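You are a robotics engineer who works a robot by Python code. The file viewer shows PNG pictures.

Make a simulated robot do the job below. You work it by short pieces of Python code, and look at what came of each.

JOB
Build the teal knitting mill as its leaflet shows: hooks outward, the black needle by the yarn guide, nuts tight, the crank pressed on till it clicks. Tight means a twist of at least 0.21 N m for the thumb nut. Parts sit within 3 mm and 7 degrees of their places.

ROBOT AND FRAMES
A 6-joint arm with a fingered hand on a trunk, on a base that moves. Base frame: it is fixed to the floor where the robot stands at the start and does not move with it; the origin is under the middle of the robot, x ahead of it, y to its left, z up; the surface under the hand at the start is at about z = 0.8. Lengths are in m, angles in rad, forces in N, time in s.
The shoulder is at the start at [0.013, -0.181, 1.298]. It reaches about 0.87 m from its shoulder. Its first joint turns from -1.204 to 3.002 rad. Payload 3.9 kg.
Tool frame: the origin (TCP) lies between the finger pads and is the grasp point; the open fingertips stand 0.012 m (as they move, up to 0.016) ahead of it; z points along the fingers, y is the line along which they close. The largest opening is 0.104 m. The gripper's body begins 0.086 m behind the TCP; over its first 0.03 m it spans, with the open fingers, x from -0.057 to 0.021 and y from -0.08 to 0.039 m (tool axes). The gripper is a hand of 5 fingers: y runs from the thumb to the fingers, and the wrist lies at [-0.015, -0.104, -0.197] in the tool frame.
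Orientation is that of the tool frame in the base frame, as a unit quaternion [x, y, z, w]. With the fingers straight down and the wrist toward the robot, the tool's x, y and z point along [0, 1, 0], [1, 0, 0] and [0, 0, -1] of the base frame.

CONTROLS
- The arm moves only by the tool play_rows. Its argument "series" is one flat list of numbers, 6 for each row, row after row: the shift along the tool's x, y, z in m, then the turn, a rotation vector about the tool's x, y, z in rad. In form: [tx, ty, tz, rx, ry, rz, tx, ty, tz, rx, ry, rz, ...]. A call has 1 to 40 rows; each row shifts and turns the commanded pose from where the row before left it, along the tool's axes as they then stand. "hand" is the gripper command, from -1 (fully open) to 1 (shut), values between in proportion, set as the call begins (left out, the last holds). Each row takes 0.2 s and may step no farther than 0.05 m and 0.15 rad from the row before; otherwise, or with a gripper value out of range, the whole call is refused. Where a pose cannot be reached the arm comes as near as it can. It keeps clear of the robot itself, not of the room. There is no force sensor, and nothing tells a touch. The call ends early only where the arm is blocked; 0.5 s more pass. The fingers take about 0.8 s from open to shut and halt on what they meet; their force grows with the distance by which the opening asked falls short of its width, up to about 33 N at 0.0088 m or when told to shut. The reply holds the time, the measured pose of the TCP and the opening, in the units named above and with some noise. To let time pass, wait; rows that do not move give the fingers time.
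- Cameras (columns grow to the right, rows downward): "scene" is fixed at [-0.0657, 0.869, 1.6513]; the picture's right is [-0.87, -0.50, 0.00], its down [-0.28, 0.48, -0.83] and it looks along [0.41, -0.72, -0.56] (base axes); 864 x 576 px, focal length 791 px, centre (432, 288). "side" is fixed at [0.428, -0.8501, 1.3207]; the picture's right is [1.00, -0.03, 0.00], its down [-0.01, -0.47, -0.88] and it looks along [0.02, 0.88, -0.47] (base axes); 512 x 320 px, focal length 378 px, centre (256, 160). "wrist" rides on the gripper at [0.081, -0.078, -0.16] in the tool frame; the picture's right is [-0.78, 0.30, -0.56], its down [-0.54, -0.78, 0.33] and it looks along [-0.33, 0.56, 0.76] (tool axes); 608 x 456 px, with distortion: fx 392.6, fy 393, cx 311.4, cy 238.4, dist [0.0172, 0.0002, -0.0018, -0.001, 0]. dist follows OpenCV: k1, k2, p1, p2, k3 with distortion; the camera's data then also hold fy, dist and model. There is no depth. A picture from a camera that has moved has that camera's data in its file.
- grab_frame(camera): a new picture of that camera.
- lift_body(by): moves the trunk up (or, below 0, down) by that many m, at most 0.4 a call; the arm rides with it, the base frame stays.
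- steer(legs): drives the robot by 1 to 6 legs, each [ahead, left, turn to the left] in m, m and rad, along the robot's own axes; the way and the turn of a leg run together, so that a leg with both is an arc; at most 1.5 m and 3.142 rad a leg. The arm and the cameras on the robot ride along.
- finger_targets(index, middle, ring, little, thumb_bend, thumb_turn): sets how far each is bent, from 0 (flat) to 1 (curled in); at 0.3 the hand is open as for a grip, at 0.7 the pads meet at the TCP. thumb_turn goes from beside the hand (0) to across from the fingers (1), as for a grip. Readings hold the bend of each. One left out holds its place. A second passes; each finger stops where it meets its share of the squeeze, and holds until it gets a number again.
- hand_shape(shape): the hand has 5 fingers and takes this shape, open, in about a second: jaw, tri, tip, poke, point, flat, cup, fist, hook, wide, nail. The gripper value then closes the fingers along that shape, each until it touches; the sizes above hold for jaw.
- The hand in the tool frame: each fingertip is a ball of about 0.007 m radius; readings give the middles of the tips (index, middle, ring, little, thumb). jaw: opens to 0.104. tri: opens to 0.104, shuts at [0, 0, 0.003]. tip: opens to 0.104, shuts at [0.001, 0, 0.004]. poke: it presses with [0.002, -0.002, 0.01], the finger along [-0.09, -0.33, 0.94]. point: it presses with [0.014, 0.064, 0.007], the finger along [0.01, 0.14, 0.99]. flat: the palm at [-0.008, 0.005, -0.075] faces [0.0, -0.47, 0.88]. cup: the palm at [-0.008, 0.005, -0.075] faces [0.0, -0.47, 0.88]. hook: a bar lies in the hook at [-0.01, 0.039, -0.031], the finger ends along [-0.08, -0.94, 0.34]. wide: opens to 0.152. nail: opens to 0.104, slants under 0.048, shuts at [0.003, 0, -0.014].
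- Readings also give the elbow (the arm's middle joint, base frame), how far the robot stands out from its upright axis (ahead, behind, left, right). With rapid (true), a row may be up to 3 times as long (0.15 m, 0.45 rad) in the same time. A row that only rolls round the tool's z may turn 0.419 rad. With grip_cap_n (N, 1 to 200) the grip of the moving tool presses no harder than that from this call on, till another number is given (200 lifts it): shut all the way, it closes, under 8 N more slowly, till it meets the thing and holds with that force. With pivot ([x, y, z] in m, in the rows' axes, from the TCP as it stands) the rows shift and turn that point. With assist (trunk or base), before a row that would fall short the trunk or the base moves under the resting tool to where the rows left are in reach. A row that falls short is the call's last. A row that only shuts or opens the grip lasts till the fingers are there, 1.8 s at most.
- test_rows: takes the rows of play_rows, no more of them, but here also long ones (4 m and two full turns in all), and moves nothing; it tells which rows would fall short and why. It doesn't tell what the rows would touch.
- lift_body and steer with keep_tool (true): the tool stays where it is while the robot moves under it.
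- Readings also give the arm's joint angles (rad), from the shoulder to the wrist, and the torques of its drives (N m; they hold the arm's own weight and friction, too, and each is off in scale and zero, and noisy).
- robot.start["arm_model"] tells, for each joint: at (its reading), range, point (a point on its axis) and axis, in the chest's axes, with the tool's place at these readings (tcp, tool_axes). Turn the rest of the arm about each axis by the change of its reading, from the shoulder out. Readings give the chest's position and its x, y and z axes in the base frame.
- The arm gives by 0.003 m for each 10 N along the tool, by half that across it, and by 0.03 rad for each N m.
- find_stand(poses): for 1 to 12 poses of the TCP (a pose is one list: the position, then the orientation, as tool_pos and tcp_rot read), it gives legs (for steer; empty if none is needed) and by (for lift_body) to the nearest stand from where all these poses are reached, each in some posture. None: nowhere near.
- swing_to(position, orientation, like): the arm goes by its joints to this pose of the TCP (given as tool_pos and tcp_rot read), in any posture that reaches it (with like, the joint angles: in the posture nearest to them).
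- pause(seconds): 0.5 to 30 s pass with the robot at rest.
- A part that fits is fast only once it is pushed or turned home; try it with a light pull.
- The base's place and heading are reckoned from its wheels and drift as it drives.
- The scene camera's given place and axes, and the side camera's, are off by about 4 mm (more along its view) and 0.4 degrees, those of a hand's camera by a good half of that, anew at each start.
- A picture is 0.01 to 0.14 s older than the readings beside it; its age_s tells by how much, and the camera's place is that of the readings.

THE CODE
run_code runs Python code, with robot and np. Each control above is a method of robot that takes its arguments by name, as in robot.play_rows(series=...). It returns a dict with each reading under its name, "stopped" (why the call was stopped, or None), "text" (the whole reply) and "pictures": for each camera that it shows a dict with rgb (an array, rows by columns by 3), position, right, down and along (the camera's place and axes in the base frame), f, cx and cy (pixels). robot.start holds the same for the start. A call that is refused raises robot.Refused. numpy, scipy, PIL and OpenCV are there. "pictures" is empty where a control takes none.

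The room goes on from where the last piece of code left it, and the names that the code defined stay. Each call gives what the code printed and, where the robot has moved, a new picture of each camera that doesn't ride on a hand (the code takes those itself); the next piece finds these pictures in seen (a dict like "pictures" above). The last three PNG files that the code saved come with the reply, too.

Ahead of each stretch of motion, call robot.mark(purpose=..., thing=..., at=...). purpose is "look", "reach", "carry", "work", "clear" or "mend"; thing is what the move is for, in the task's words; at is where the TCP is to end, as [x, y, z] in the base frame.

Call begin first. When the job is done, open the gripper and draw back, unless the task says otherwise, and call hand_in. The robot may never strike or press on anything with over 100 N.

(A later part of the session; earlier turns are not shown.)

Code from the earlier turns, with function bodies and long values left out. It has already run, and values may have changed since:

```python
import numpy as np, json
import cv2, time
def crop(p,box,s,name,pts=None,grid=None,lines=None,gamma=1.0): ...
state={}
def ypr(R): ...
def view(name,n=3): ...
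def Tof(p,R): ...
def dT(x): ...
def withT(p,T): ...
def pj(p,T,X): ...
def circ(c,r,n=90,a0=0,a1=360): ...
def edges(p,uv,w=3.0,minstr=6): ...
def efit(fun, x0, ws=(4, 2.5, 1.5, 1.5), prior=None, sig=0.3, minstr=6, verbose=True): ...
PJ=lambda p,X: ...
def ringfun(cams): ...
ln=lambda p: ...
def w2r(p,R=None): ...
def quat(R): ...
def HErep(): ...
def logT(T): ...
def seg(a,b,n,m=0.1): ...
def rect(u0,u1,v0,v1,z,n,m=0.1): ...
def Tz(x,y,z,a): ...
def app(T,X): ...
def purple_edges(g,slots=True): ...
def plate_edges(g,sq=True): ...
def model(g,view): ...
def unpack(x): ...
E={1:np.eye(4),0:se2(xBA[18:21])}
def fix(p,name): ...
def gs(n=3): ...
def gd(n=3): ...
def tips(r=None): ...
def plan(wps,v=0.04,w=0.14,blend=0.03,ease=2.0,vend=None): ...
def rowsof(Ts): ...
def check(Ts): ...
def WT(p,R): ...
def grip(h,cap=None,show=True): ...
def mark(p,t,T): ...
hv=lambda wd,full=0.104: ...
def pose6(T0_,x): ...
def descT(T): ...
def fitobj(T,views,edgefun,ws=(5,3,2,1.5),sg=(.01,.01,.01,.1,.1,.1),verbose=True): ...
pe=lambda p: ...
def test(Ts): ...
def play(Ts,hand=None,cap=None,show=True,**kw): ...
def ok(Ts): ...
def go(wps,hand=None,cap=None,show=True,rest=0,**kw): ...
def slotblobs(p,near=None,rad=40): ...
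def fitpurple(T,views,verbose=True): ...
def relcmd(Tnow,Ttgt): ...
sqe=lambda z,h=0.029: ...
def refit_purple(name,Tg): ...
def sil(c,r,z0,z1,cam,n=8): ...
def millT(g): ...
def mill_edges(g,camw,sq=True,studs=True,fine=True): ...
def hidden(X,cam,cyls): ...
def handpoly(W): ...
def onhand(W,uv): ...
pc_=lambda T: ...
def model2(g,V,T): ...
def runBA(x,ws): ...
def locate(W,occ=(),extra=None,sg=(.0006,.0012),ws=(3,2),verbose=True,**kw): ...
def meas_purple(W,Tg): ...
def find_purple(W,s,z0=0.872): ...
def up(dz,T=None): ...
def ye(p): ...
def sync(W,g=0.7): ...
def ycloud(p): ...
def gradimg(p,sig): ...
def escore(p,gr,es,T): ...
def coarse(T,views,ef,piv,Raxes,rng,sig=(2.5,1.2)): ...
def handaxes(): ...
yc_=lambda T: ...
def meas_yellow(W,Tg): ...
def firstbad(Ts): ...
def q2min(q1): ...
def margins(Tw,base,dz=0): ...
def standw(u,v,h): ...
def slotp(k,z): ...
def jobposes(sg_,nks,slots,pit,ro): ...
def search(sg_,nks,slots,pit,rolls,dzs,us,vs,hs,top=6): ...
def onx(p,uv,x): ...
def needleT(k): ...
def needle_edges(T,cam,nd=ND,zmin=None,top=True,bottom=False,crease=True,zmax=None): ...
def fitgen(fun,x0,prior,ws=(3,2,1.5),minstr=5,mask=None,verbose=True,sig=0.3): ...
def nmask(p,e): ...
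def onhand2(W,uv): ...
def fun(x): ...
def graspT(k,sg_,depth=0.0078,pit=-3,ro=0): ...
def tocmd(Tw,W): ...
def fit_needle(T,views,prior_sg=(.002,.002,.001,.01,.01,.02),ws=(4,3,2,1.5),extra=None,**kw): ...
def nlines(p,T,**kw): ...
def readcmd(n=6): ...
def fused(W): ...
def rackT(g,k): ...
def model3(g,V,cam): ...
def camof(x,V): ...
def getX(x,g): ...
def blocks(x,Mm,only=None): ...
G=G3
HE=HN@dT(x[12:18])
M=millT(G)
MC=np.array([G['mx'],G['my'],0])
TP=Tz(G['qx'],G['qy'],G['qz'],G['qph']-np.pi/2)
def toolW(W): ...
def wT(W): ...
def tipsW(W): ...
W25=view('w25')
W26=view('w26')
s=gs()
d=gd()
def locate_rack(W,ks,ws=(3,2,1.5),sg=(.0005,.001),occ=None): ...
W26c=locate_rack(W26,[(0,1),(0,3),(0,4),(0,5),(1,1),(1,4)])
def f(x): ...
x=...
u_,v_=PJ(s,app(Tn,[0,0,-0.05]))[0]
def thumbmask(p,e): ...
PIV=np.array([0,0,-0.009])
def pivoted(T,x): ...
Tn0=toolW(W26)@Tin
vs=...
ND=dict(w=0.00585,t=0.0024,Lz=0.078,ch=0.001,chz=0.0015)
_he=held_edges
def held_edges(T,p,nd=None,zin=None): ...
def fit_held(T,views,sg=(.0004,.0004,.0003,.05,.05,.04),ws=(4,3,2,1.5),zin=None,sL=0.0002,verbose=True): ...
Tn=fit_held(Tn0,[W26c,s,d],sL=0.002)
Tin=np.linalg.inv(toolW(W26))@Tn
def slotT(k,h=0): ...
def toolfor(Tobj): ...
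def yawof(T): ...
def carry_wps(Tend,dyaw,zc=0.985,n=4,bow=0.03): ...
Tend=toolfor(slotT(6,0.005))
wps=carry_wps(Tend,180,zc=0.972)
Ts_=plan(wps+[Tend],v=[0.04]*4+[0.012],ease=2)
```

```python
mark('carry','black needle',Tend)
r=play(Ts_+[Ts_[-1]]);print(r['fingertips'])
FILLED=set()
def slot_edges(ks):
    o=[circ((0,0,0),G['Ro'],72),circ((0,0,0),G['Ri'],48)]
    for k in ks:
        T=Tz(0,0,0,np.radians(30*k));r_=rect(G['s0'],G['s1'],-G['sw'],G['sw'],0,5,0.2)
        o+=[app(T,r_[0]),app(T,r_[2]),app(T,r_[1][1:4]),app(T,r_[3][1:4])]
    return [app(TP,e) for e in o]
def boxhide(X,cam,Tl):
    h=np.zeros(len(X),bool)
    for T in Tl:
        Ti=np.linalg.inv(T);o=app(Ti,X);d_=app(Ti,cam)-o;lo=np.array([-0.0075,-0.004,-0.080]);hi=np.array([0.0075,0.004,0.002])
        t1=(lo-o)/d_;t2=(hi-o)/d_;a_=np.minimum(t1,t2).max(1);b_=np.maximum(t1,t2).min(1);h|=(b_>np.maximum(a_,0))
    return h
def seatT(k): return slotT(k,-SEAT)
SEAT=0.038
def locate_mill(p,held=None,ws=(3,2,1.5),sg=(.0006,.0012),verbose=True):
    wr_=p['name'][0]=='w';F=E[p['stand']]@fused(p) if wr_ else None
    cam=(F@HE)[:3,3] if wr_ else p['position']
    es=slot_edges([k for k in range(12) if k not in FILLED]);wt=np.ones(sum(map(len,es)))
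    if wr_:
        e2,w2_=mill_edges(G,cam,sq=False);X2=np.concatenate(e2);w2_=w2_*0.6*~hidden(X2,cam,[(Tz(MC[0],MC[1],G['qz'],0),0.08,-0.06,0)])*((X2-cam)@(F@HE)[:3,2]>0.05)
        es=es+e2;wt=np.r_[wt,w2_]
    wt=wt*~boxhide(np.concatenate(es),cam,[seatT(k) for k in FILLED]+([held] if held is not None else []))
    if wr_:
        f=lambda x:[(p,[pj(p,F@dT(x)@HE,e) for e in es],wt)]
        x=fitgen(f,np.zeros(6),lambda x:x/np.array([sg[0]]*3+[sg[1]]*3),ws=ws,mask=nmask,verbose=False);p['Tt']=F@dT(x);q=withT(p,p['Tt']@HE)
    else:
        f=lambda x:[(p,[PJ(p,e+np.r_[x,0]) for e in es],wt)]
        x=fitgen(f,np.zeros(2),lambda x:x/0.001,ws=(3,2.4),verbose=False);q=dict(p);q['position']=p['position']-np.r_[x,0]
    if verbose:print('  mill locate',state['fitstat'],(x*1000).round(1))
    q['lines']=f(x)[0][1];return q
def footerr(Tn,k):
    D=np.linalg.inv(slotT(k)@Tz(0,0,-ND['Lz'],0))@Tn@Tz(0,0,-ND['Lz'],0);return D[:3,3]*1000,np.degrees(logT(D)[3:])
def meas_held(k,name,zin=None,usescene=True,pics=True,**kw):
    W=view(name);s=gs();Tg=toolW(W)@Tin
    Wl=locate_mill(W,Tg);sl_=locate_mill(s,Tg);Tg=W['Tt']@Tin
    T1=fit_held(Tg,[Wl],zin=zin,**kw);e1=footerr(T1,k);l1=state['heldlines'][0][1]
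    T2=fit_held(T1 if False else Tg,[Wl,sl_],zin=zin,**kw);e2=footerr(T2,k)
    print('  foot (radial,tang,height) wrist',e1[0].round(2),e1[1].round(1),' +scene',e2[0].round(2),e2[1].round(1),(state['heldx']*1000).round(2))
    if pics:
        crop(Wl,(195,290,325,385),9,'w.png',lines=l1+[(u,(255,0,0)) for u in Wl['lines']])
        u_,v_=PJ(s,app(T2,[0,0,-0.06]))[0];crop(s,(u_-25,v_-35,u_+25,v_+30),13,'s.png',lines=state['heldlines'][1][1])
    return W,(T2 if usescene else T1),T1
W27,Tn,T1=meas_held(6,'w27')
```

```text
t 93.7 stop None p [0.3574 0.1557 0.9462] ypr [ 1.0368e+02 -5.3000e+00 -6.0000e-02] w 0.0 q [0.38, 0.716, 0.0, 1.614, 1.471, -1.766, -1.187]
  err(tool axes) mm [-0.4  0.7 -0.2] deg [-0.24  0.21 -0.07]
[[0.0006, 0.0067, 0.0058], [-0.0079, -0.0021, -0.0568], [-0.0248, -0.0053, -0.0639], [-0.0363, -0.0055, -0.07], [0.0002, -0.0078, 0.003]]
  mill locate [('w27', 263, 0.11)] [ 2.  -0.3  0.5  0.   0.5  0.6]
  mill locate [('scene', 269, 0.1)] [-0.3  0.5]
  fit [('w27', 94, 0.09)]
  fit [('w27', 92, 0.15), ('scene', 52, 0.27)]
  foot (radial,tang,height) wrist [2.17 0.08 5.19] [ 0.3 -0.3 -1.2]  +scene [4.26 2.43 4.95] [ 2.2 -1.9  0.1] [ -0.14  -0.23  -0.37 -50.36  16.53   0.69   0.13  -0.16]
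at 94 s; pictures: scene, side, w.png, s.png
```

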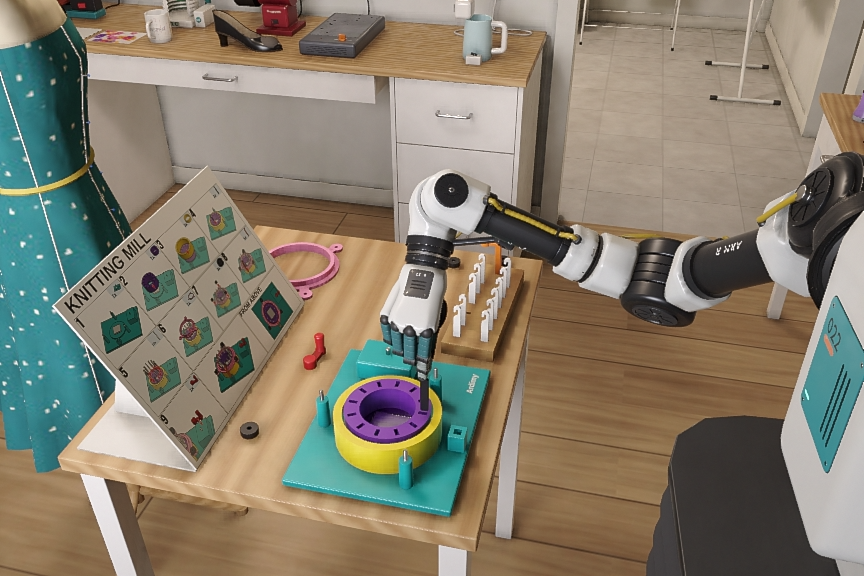

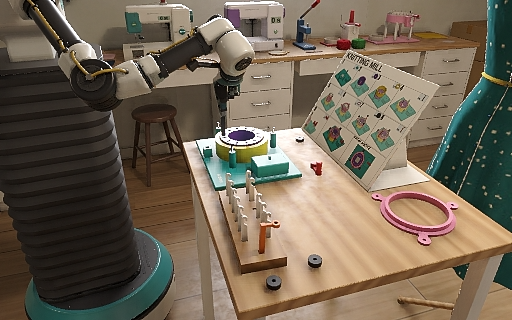

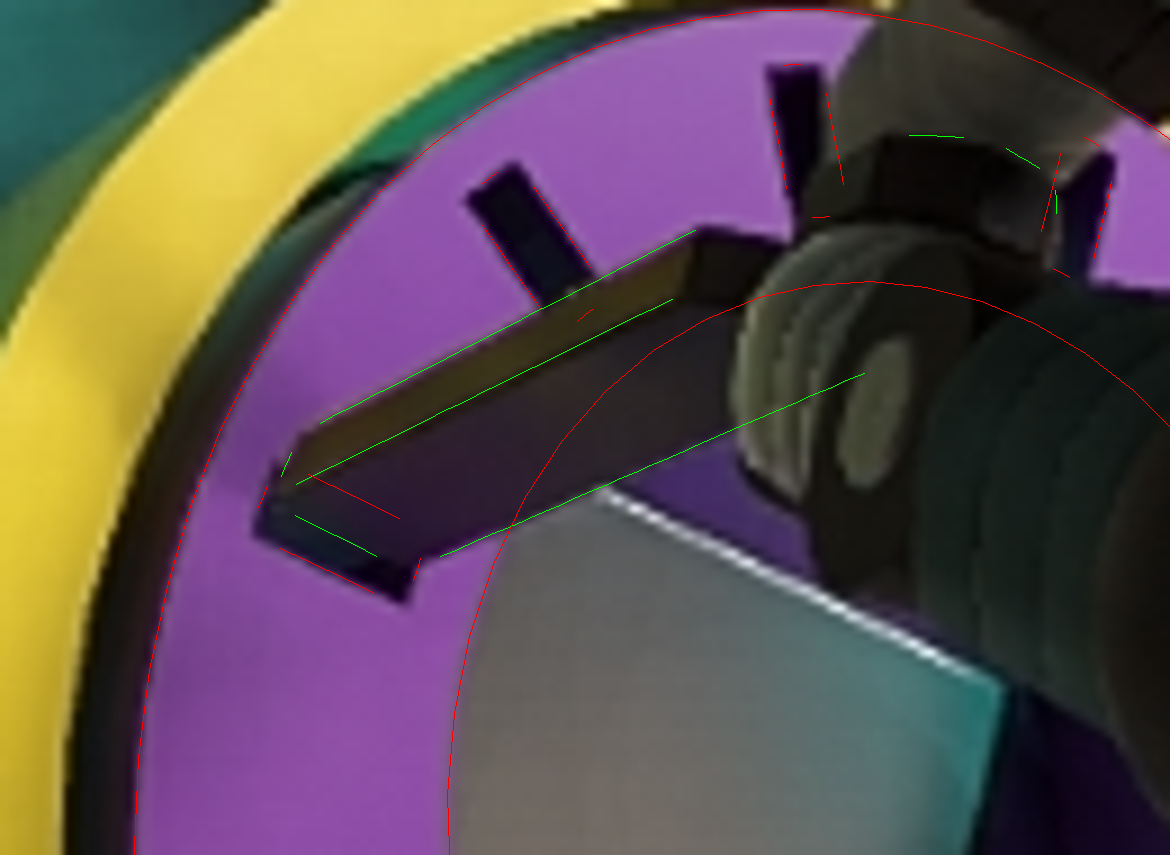

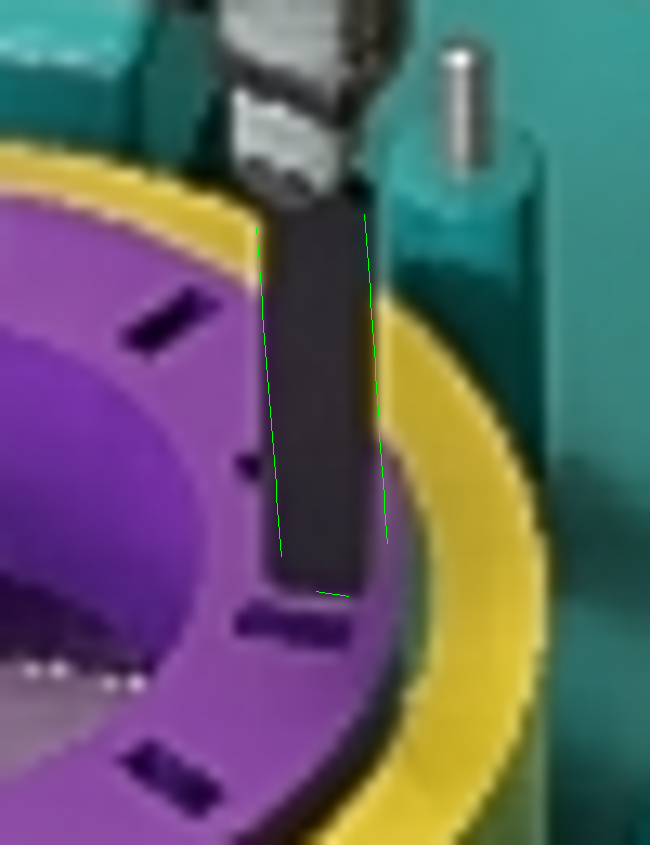

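```python
s=gs(6);d=gd(6);sl_=locate_mill(s,T1);dl_=locate_mill(d,T1)
def full_lines(p,T):
    w,t,Lz=ND['w'],ND['t'],ND['Lz'];pr=np.array([(-w,-Lz),(-w,-0.004),(-0.0025,0),(0.002,0),(w,-0.005),(w,-Lz),(-w,-Lz)])
    return [PJ(p,app(T,np.c_[pr[:,0],np.full(7,y),pr[:,1]])) for y in(-t,t)]
u_,v_=PJ(s,app(T1,[0,0,-0.06]))[0];crop(s,(u_-20,v_-35,u_+20,v_+20),18,'s.png',lines=full_lines(sl_,T1)+[(u,(255,0,0)) for u in sl_['lines']])
u_,v_=PJ(d,app(T1,[0,0,-0.06]))[0];crop(d,(u_-15,v_-25,u_+25,v_+15),20,'d.png',lines=full_lines(dl_,T1)+[(u,(255,0,0)) for u in dl_['lines'][:2]])
```

```text
mill locate [('scene', 274, 0.1)] [-0.3  0.5]
  mill locate [('side', 198, 0.24)] [ 0.1 -0.3]
at 94 s; pictures: s.png, d.png
```

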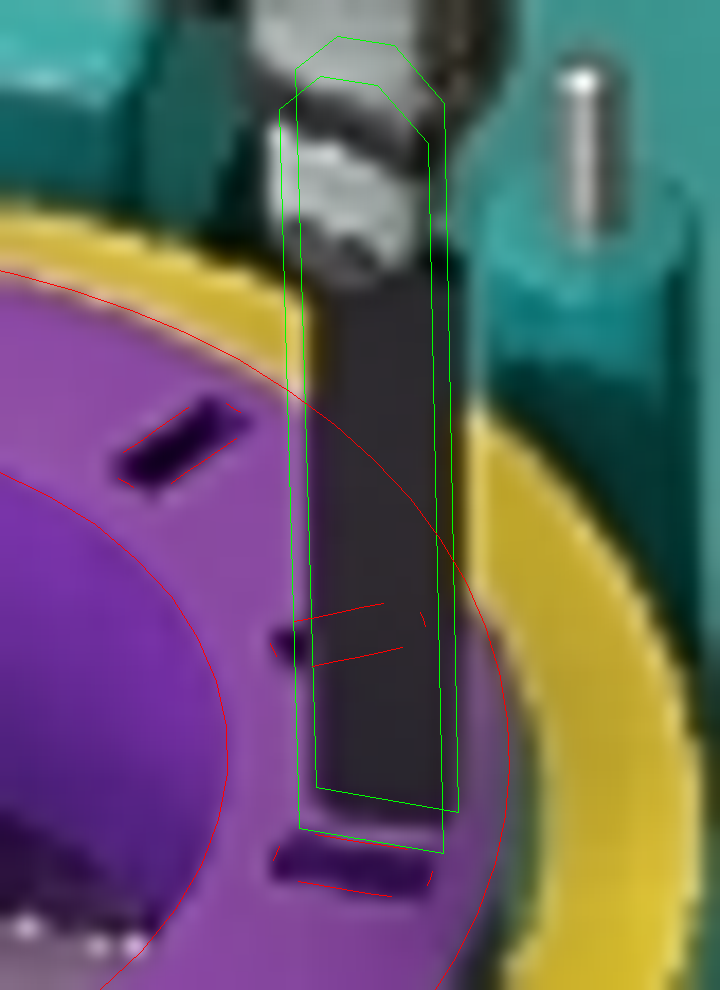

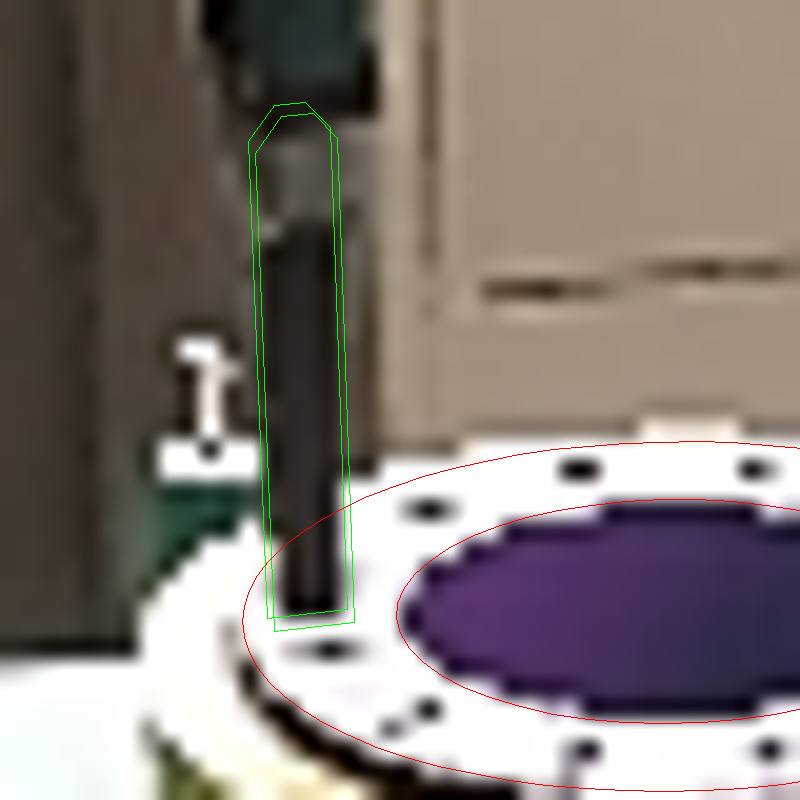

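```python
Wl=locate_mill(W27,T1,sg=(.003,.006));print((logT(np.linalg.inv(E[2]@fused(W27))@W27['Tt'])*1000).round(1))
def fit_held(T,views,sg=(.0004,.0004,.0003,.05,.05,.04),ws=(4,3,2,1.5),zin=None,sL=0.0002,sD=1e-5,verbose=True,x0=None):
    cam=views[0]['position'];rayd=cam-app(T,PIV);rayd/=np.linalg.norm(rayd)
    def Tx(x): return pivoted(T,np.r_[x[:3]+x[8]*rayd,x[3:6]])
    def f(x):
        Tn_=Tx(x);o=[]
        for p in views:
            b=x[7] if p['name'][0]=='w' else x[9]*(1 if p['name']=='scene' else 2);es,wt=held_edges(T,p,dict(ND,Lz=ND['Lz']+x[6]+b,w=ND['w']+b,t=ND['t']+b),zin);o.append((p,[PJ(p,app(Tn_,e)) for e in es],wt))
        return o
    x=fitgen(f,np.zeros(10) if x0 is None else x0,lambda x:x/np.r_[sg,sL,0.00015,sD,0.0004],ws=ws,mask=thumbmask,verbose=verbose)
    state['heldlines']=f(x);state['heldx']=x
    return Tx(x)
for vs in([Wl],[Wl,sl_],[Wl,sl_,dl_]):
  for sL in(0.0002,0.002):
    x0=np.zeros(10);x0[8]=0.002*(len(vs)>1)
    T2=fit_held(W27['Tt']@Tin,vs,sD=0.003,sL=sL,x0=x0,ws=(4,4,3,2));print(sL,[v.round(2) for v in footerr(T2,6)],(state['heldx']*1000).round(2),(np.sqrt(np.diag(state['cov']))[6:]*1000).round(2))
u_,v_=PJ(s,app(T1,[0,0,-0.06]))[0];crop(s,(u_-20,v_-35,u_+20,v_+20),18,'s.png',lines=full_lines(sl_,T2))
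crop(Wl,(195,290,325,385),9,'w.png',lines=state['heldlines'][0][1],gamma=0.55)
```

```text
mill locate [('w27', 251, 0.1)] [ 2.1 -0.2  0.6  0.5 -0.1  1. ]
[ 2.1 -0.2  0.6  0.5 -0.1  1. ]
  fit [('w27', 96, 0.1)]
0.0002 [array([2.2 , 0.07, 5.19]), array([ 0.33, -0.27, -1.25])] [ 2.000e-02 -1.100e-01 -4.000e-02 -1.105e+01 -1.160e+00 -2.291e+01
  1.000e-02 -1.500e-01  1.000e-02  0.000e+00] [0.2  0.06 2.77 0.4 ]
  fit [('w27', 96, 0.1)]
0.002 [array([ 1.94, -0.21,  5.21]), array([ 0.09, -0.07, -1.38])] [  0.03  -0.1   -0.03  -6.12  -3.43 -25.13   0.74  -0.14   0.03   0.  ] [1.84 0.06 2.77 0.4 ]
  fit [('w27', 96, 0.1), ('scene', 58, 0.06)]
0.0002 [array([2.79, 0.73, 6.82]), array([-0.  ,  0.13, -1.07])] [ -0.11  -0.26  -0.09  -3.56  -6.17 -19.66   0.05  -0.18   2.15  -0.06] [0.19 0.04 0.46 0.11]
  fit [('w27', 96, 0.1), ('scene', 57, 0.04)]
0.002 [array([2.77, 0.66, 7.53]), array([-0.26,  0.26, -1.08])] [  0.04  -0.11   0.     1.42  -7.16 -19.95   0.89  -0.17   2.92  -0.1 ] [0.67 0.04 0.72 0.11]
  fit [('w27', 96, 0.1), ('scene', 58, 0.11), ('side', 52, 0.16)]
0.0002 [array([2.78, 0.7 , 6.76]), array([ 0.  ,  0.1 , -1.22])] [ -0.1   -0.25  -0.09  -3.85  -5.76 -22.41   0.05  -0.18   2.07  -0.13] [0.19 0.04 0.46 0.09]
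  fit [('w27', 96, 0.11), ('scene', 57, 0.08), ('side', 53, 0.15)]
0.002 [array([2.76, 0.64, 7.52]), array([-0.26,  0.23, -1.21])] [ 7.000e-02 -1.000e-01  1.000e-02  1.290e+00 -6.670e+00 -2.214e+01
  9.300e-01 -1.800e-01  2.890e+00 -1.500e-01] [0.63 0.04 0.71 0.09]
at 94 s; pictures: s.png, w.png
```

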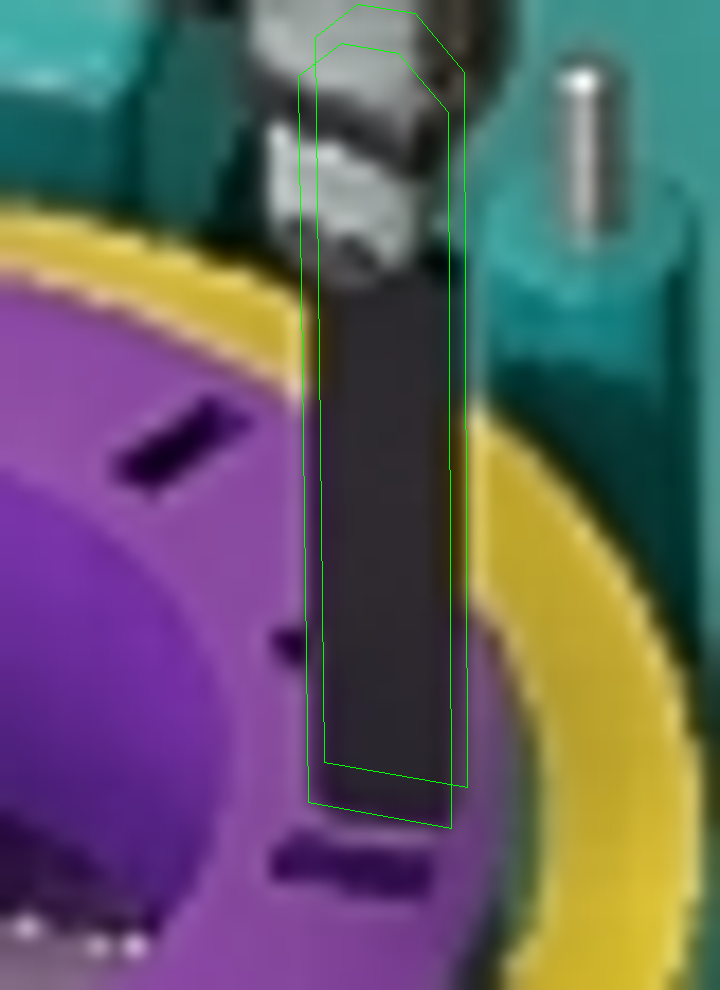

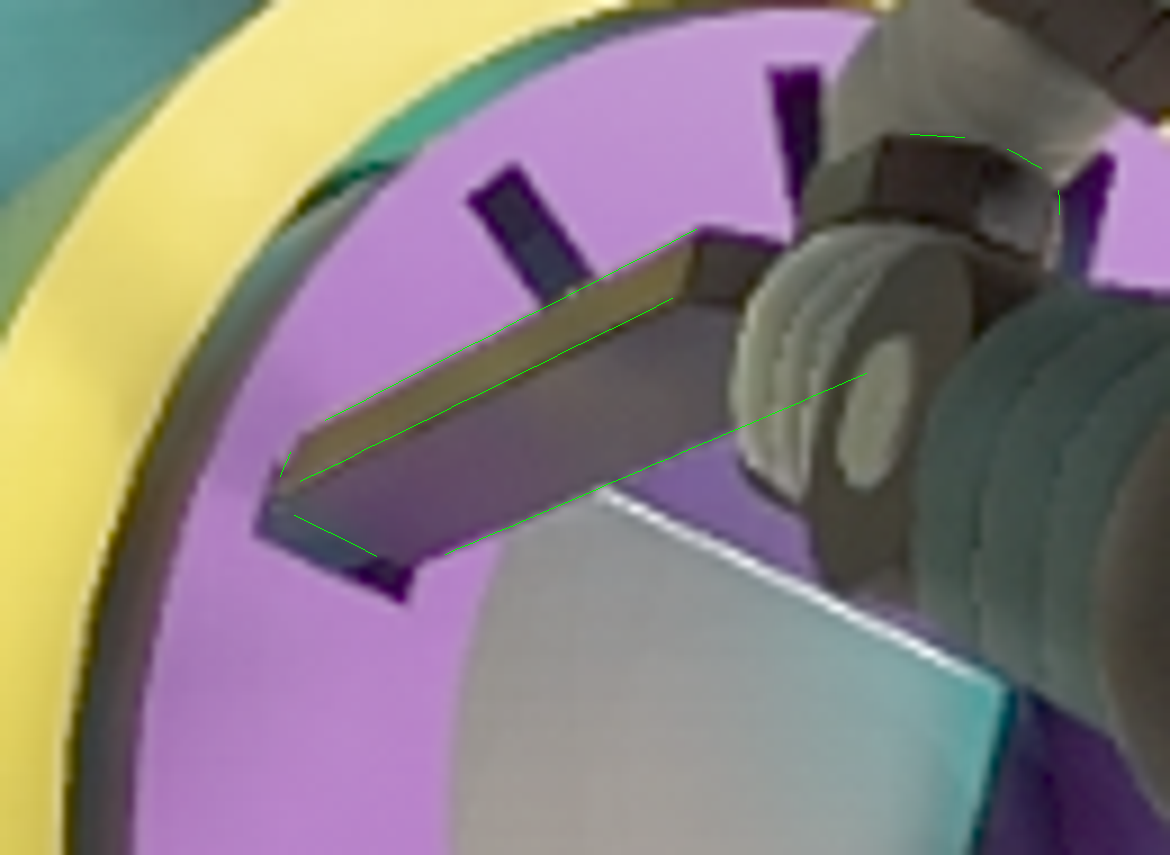

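```python
x0=np.zeros(10);x0[8]=0.002
Tn=fit_held(W27['Tt']@Tin,[Wl,sl_],sD=0.003,x0=x0,ws=(4,4,3,2));Tin=np.linalg.inv(W27['Tt'])@Tn
def meas_held(k,name,zin=None,pics=True,sD=0.0007,usescene=True,**kw):
    W=view(name);s=gs(4);Tg=toolW(W)@Tin
    Wl=locate_mill(W,Tg,sg=(.0015,.0015),ws=(4,3,2,1.5));sl_=locate_mill(s,Tg,verbose=False);Tg=W['Tt']@Tin
    T1=fit_held(Tg,[Wl],zin=zin,verbose=False,**kw);e1=footerr(T1,k);l1=state['heldlines'][0][1];f1=state['fitstat']
    T2=fit_held(T1,[Wl,sl_],zin=zin,sD=sD,ws=(4,3,2),verbose=False,**kw);e2=footerr(T2,k)
    print('  foot (radial,tang,height) wrist',e1[0].round(2),e1[1].round(1),f1,'\n   +scene',e2[0].round(2),e2[1].round(1),state['fitstat'],'depth',round(state['heldx'][8]*1000,2))
    if pics:
        crop(Wl,(195,290,325,385),8,'w.png',lines=l1+[(u,(255,0,0)) for u in Wl['lines']],gamma=0.7)
        u_,v_=PJ(s,app(T2,[0,0,-0.06]))[0];crop(s,(u_-25,v_-35,u_+25,v_+25),12,'s.png',lines=full_lines(sl_,T2))
    return W,(T2 if usescene else T1),T1
c=relcmd(Tn,slotT(6,0.0018));mark('carry','black needle',c)
r=go([c],v=0.003,ease=1.5,rest=1)
W28,Tn,T1=meas_held(6,'w28')
```

```text
fit [('w27', 96, 0.1), ('scene', 58, 0.06)]
t 94.8 stop None p [0.3582 0.156  0.9421] ypr [ 1.0483e+02 -5.2000e+00  2.0000e-02] w 0.0 q [0.396, 0.693, 0.0, 1.59, 1.447, -1.789, -1.213]
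  err(tool axes) mm [ 1.7  0.1 -1.2] deg [-0.15  0.17 -0.16]
  mill locate [('w28', 254, 0.11)] [ 0.5  0.4  0.2 -0.  -0.4  0.8]
  foot (radial,tang,height) wrist [1.79 1.72 2.61] [ 1.3 -1.   0.5] [('w28', 99, 0.12)] 
   +scene [1.24 1.17 1.44] [ 1.4 -1.   0.9] [('w28', 98, 0.15), ('scene', 50, 0.34)] depth -1.21
at 95 s; pictures: scene, side, w.png, s.png
```

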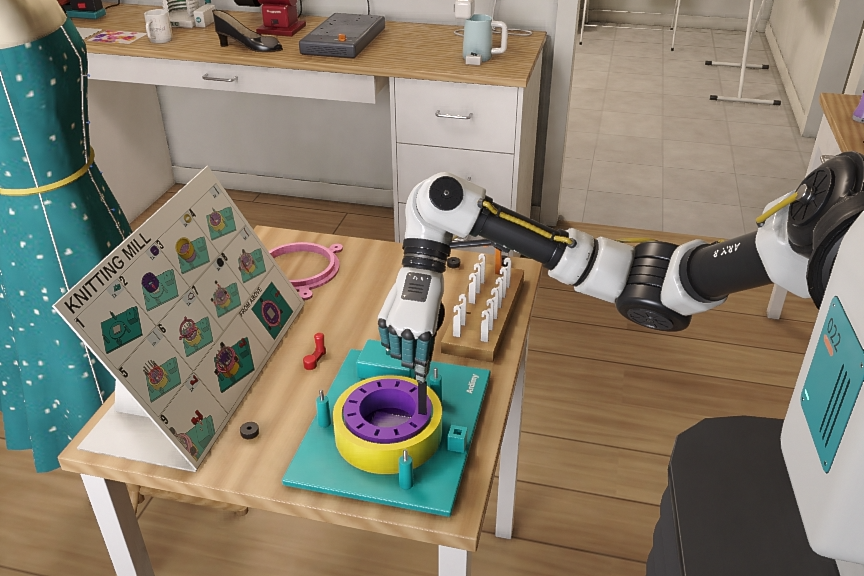

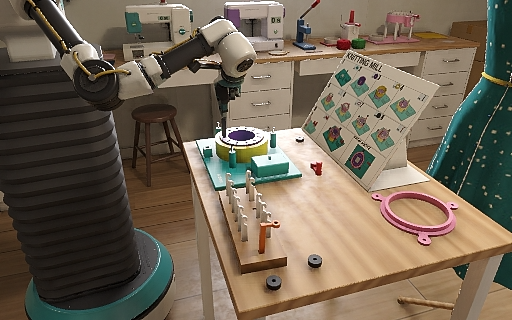

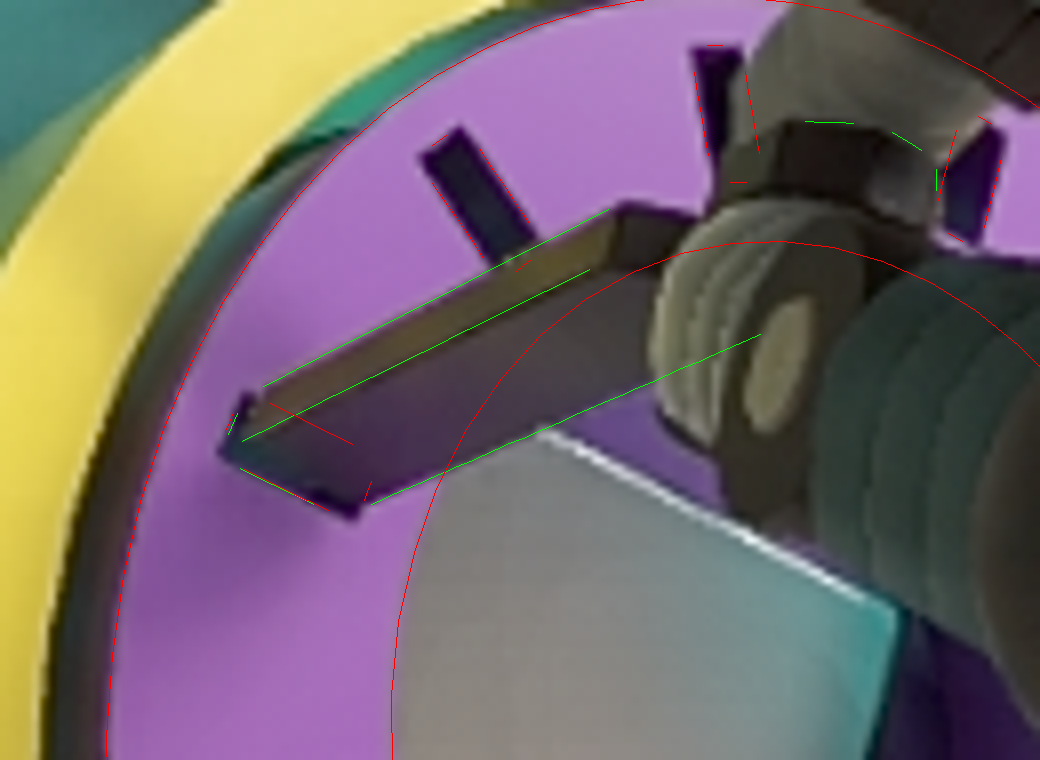

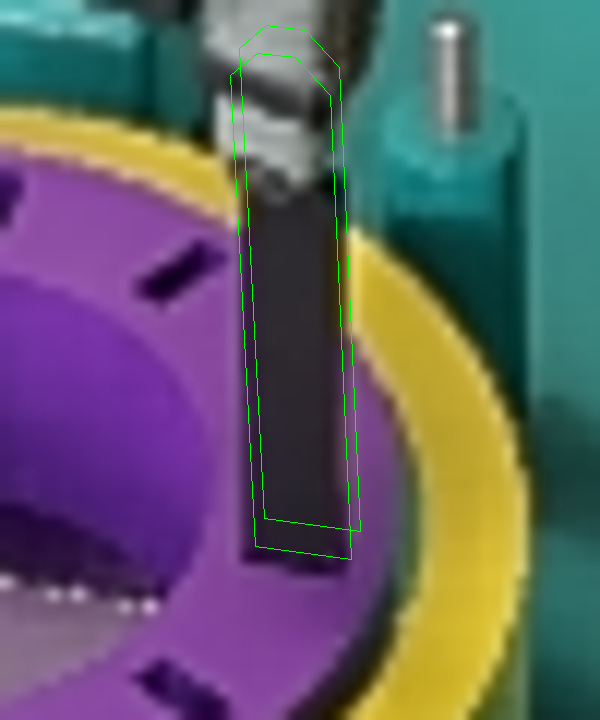

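```python
Tn=W28['Tt']@Tin;print(footerr(Tn,6));Wl=withT(W28,wT(W28));s=gs(4);sl_=locate_mill(s,Tn)
T2=fit_held(Tn,[Wl,sl_],zin=-0.072,sg=(.0002,.0002,.0002,.005,.005,.01),ws=(2,1.5));print(footerr(T2,6))
crop(Wl,(205,320,265,370),18,'w.png',lines=full_lines(Wl,Tn),gamma=0.55);crop(Wl,(205,320,265,370),18,'w2.png',gamma=0.5)
u_,v_=PJ(s,app(T2,[0,0,-0.06]))[0];crop(s,(u_-15,v_-25,u_+15,v_+20),20,'s.png',lines=full_lines(sl_,Tn),gamma=0.6)
```

```text
(array([0.4422397 , 0.22814442, 2.6252004 ]), array([0.12790677, 0.0782261 , 0.02554397]))
  mill locate [('scene', 268, 0.11)] [-0.3  0.5]
  fit [('w28', 82, 0.12), ('scene', 52, 0.09)]
(array([ 0.16826512, -0.06469004,  2.62298014]), array([-0.06789142,  0.22844107, -0.03889453]))
at 95 s; pictures: w.png, w2.png, s.png
```

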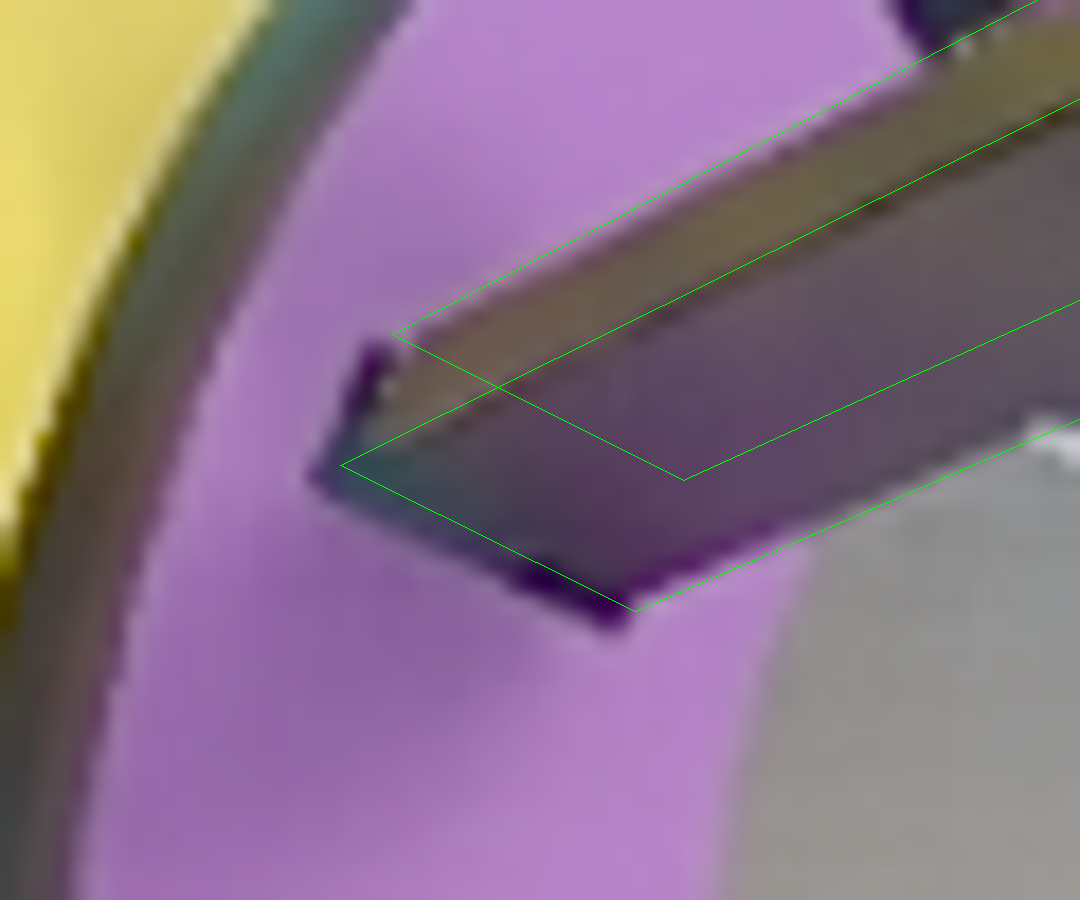

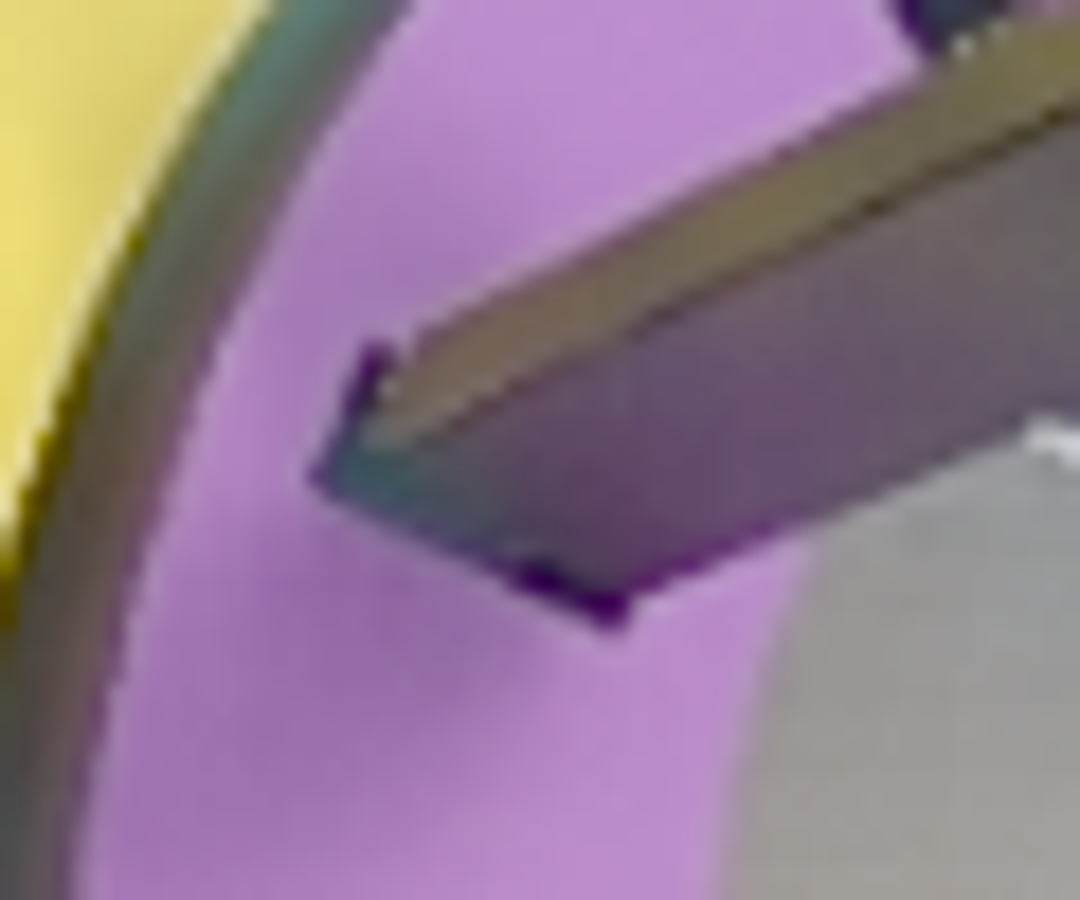

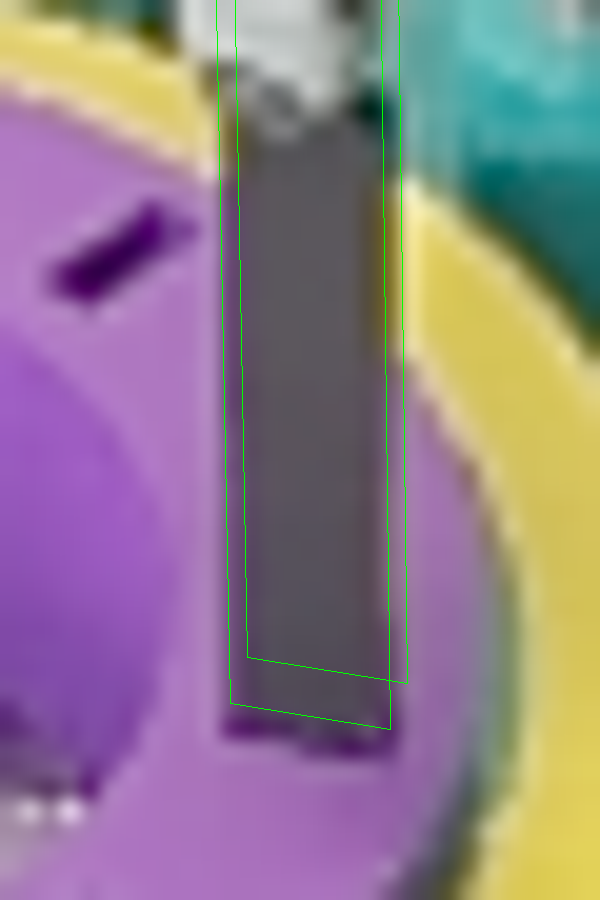

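```python
import inspect
Tn=W28['Tt']@Tin
print(footerr(Tn,6))
cmdA=state['cmd'].copy()
T1=relcmd(Tn,slotT(6,-0.010)); T0=relcmd(Tn,slotT(6,0.0015))
print((T1[:3,3]-cmdA[:3,3])*1000, ypr(T1[:3,:3]))
Tend=relcmd(Tn,slotT(6,-0.036))
mark('carry','black needle into the slot by the yarn guide',Tend)
go([T0,T1],v=[0.003,0.005],ease=1.0,rest=1)
W29=view('w29');s=gs(4)
Wl=locate_mill(W29,toolW(W29)@Tin,sg=(.0015,.0015),ws=(4,3,2,1.5))
Tn2=W29['Tt']@Tin;print(footerr(Tn2,6))
crop(Wl,(170,200,370,400),5,'w.png',lines=full_lines(Wl,Tn2),gamma=0.7)
u_,v_=PJ(s,app(Tn2,[0,0,-0.04]))[0];crop(s,(u_-40,v_-50,u_+40,v_+40),10,'s.png',lines=full_lines(s,Tn2))
print(state['r']['fingertips'],state['r']['bend'])
```

```text
(array([0.4422397 , 0.22814442, 2.6252004 ]), array([0.12790677, 0.0782261 , 0.02554397]))
[  0.49925667   0.21404539 -12.63018399] [ 1.0464e+02 -5.1800e+00 -6.0000e-02]
t 96.1 stop None p [0.3591 0.1572 0.9288] ypr [ 1.0484e+02 -5.1900e+00 -1.0000e-01] w 0.0 q [0.391, 0.674, 0.0, 1.562, 1.421, -1.782, -1.246]
  err(tool axes) mm [ 1.   0.8 -0.5] deg [-0.01 -0.02 -0.2 ]
  mill locate [('w29', 268, 0.11)] [ 1.2 -0.5  0.   0.2 -0.1  0.4]
(array([ -0.53311329,   0.13294738, -10.45151027]), array([0.12031262, 0.12761097, 0.05144645]))
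[[0.0006, 0.0067, 0.0058], [-0.0079, -0.0021, -0.0568], [-0.0248, -0.0053, -0.0639], [-0.0363, -0.0055, -0.07], [0.001, -0.0079, 0.0029]] [0.68, 1.0, 1.0, 1.0, 0.7, 1.0]
at 96 s; pictures: scene, side, w.png, s.png
```

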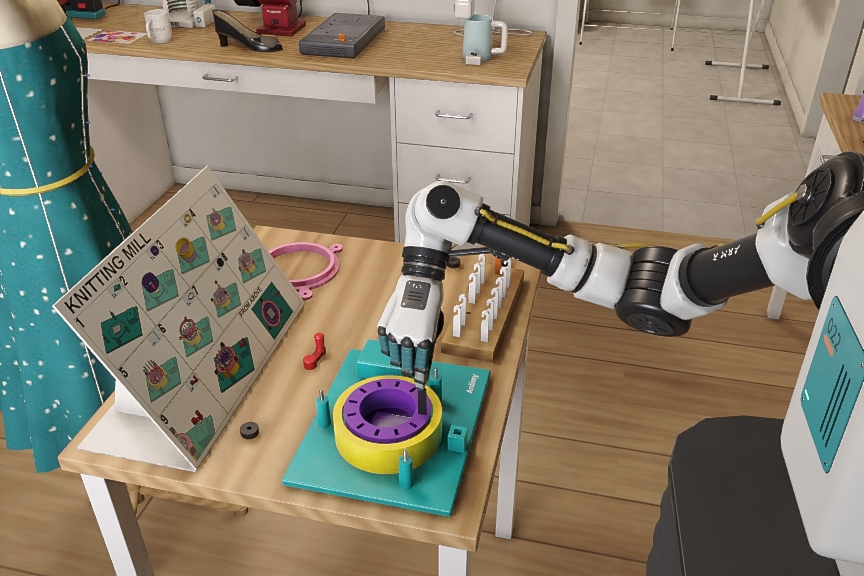

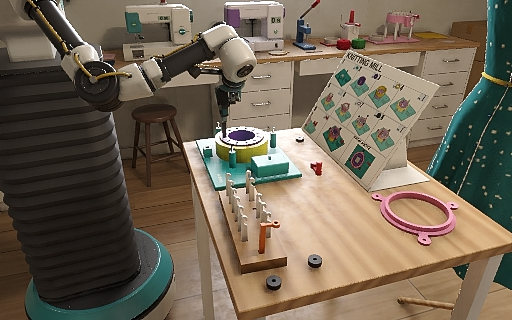

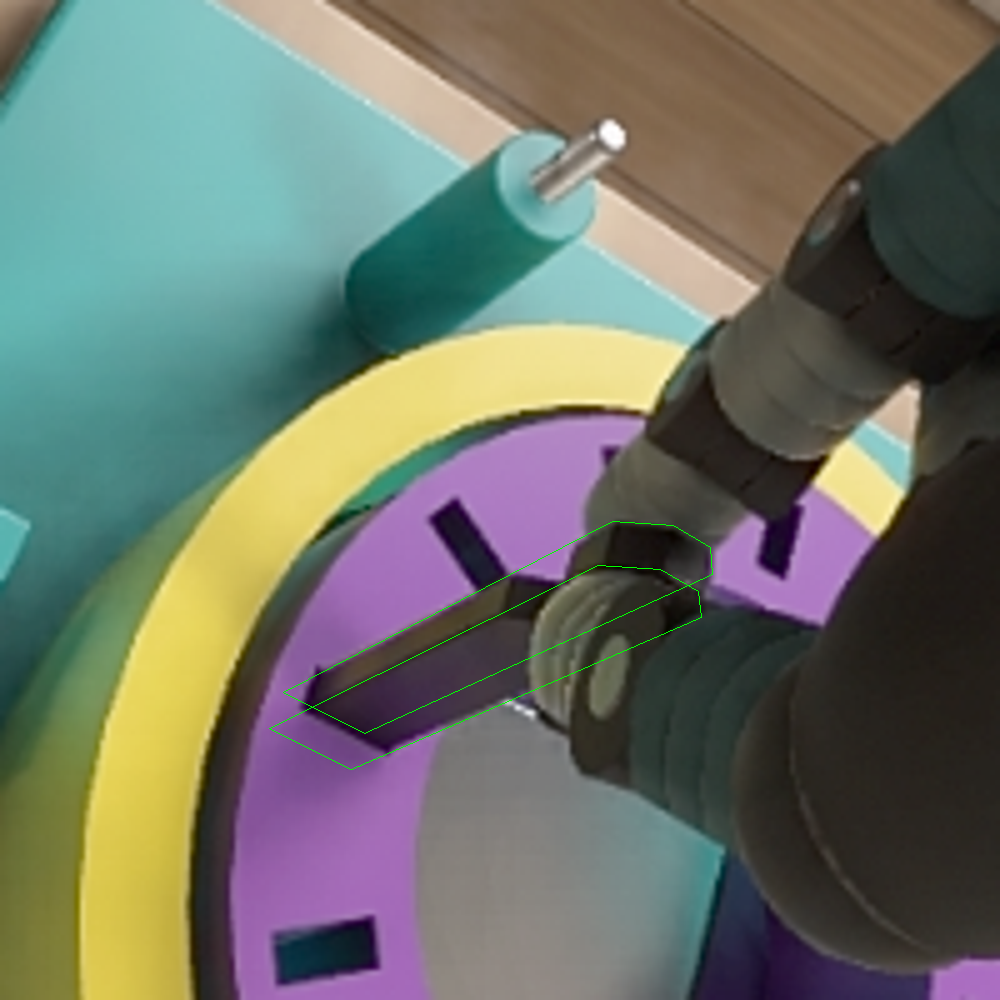

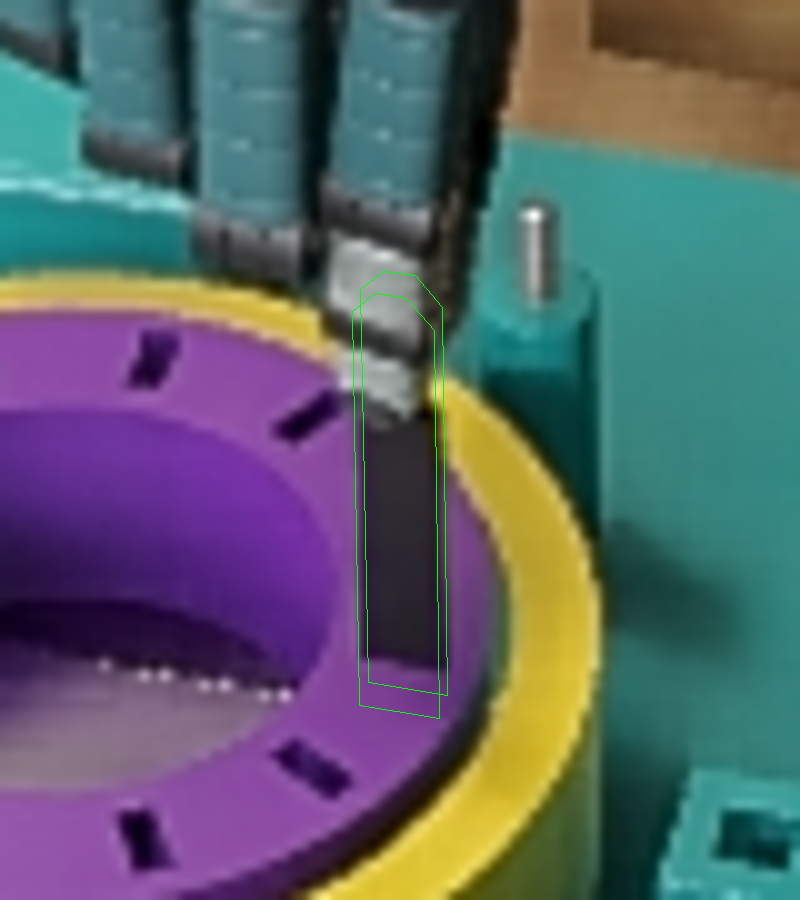

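```python
T1=up(-0.020)
T1[:3,3]+=slotT(6)[:3,0]*0.0003
go([T1],v=0.01,ease=1.0,rest=1)
W30=view('w30');s=gs(4)
Wl=locate_mill(W30,toolW(W30)@Tin,sg=(.0015,.0015),ws=(4,3,2,1.5))
Tn2=W30['Tt']@Tin;print(footerr(Tn2,6))
crop(Wl,(170,200,370,400),5,'w.png',lines=full_lines(Wl,Tn2),gamma=0.7)
u_,v_=PJ(s,app(Tn2,[0,0,-0.02]))[0];crop(s,(u_-40,v_-50,u_+40,v_+40),10,'s.png',lines=full_lines(s,Tn2))
print(state['r']['fingertips'],state['r']['bend'])
```

```text
t 97.3 stop None p [0.3587 0.1574 0.9079] ypr [ 1.0483e+02 -5.2000e+00  2.0000e-02] w 0.0 q [0.382, 0.646, 0.0, 1.52, 1.384, -1.766, -1.295]
  err(tool axes) mm [1.1 1.1 0.5] deg [-0.02  0.09 -0.19]
  mill locate [('w30', 240, 0.13)] [ 0.6 -0.5 -0.2  0.1 -0.4  1. ]
(array([ -0.42641484,   0.06801443, -31.13576924]), array([0.12859224, 0.08896148, 0.09000827]))
[[0.0006, 0.0067, 0.0058], [-0.0079, -0.0021, -0.0568], [-0.0248, -0.0053, -0.0639], [-0.0363, -0.0055, -0.07], [0.001, -0.0079, 0.0029]] [0.68, 1.0, 1.0, 1.0, 0.7, 1.0]
at 97 s; pictures: scene, side, w.png, s.png
```

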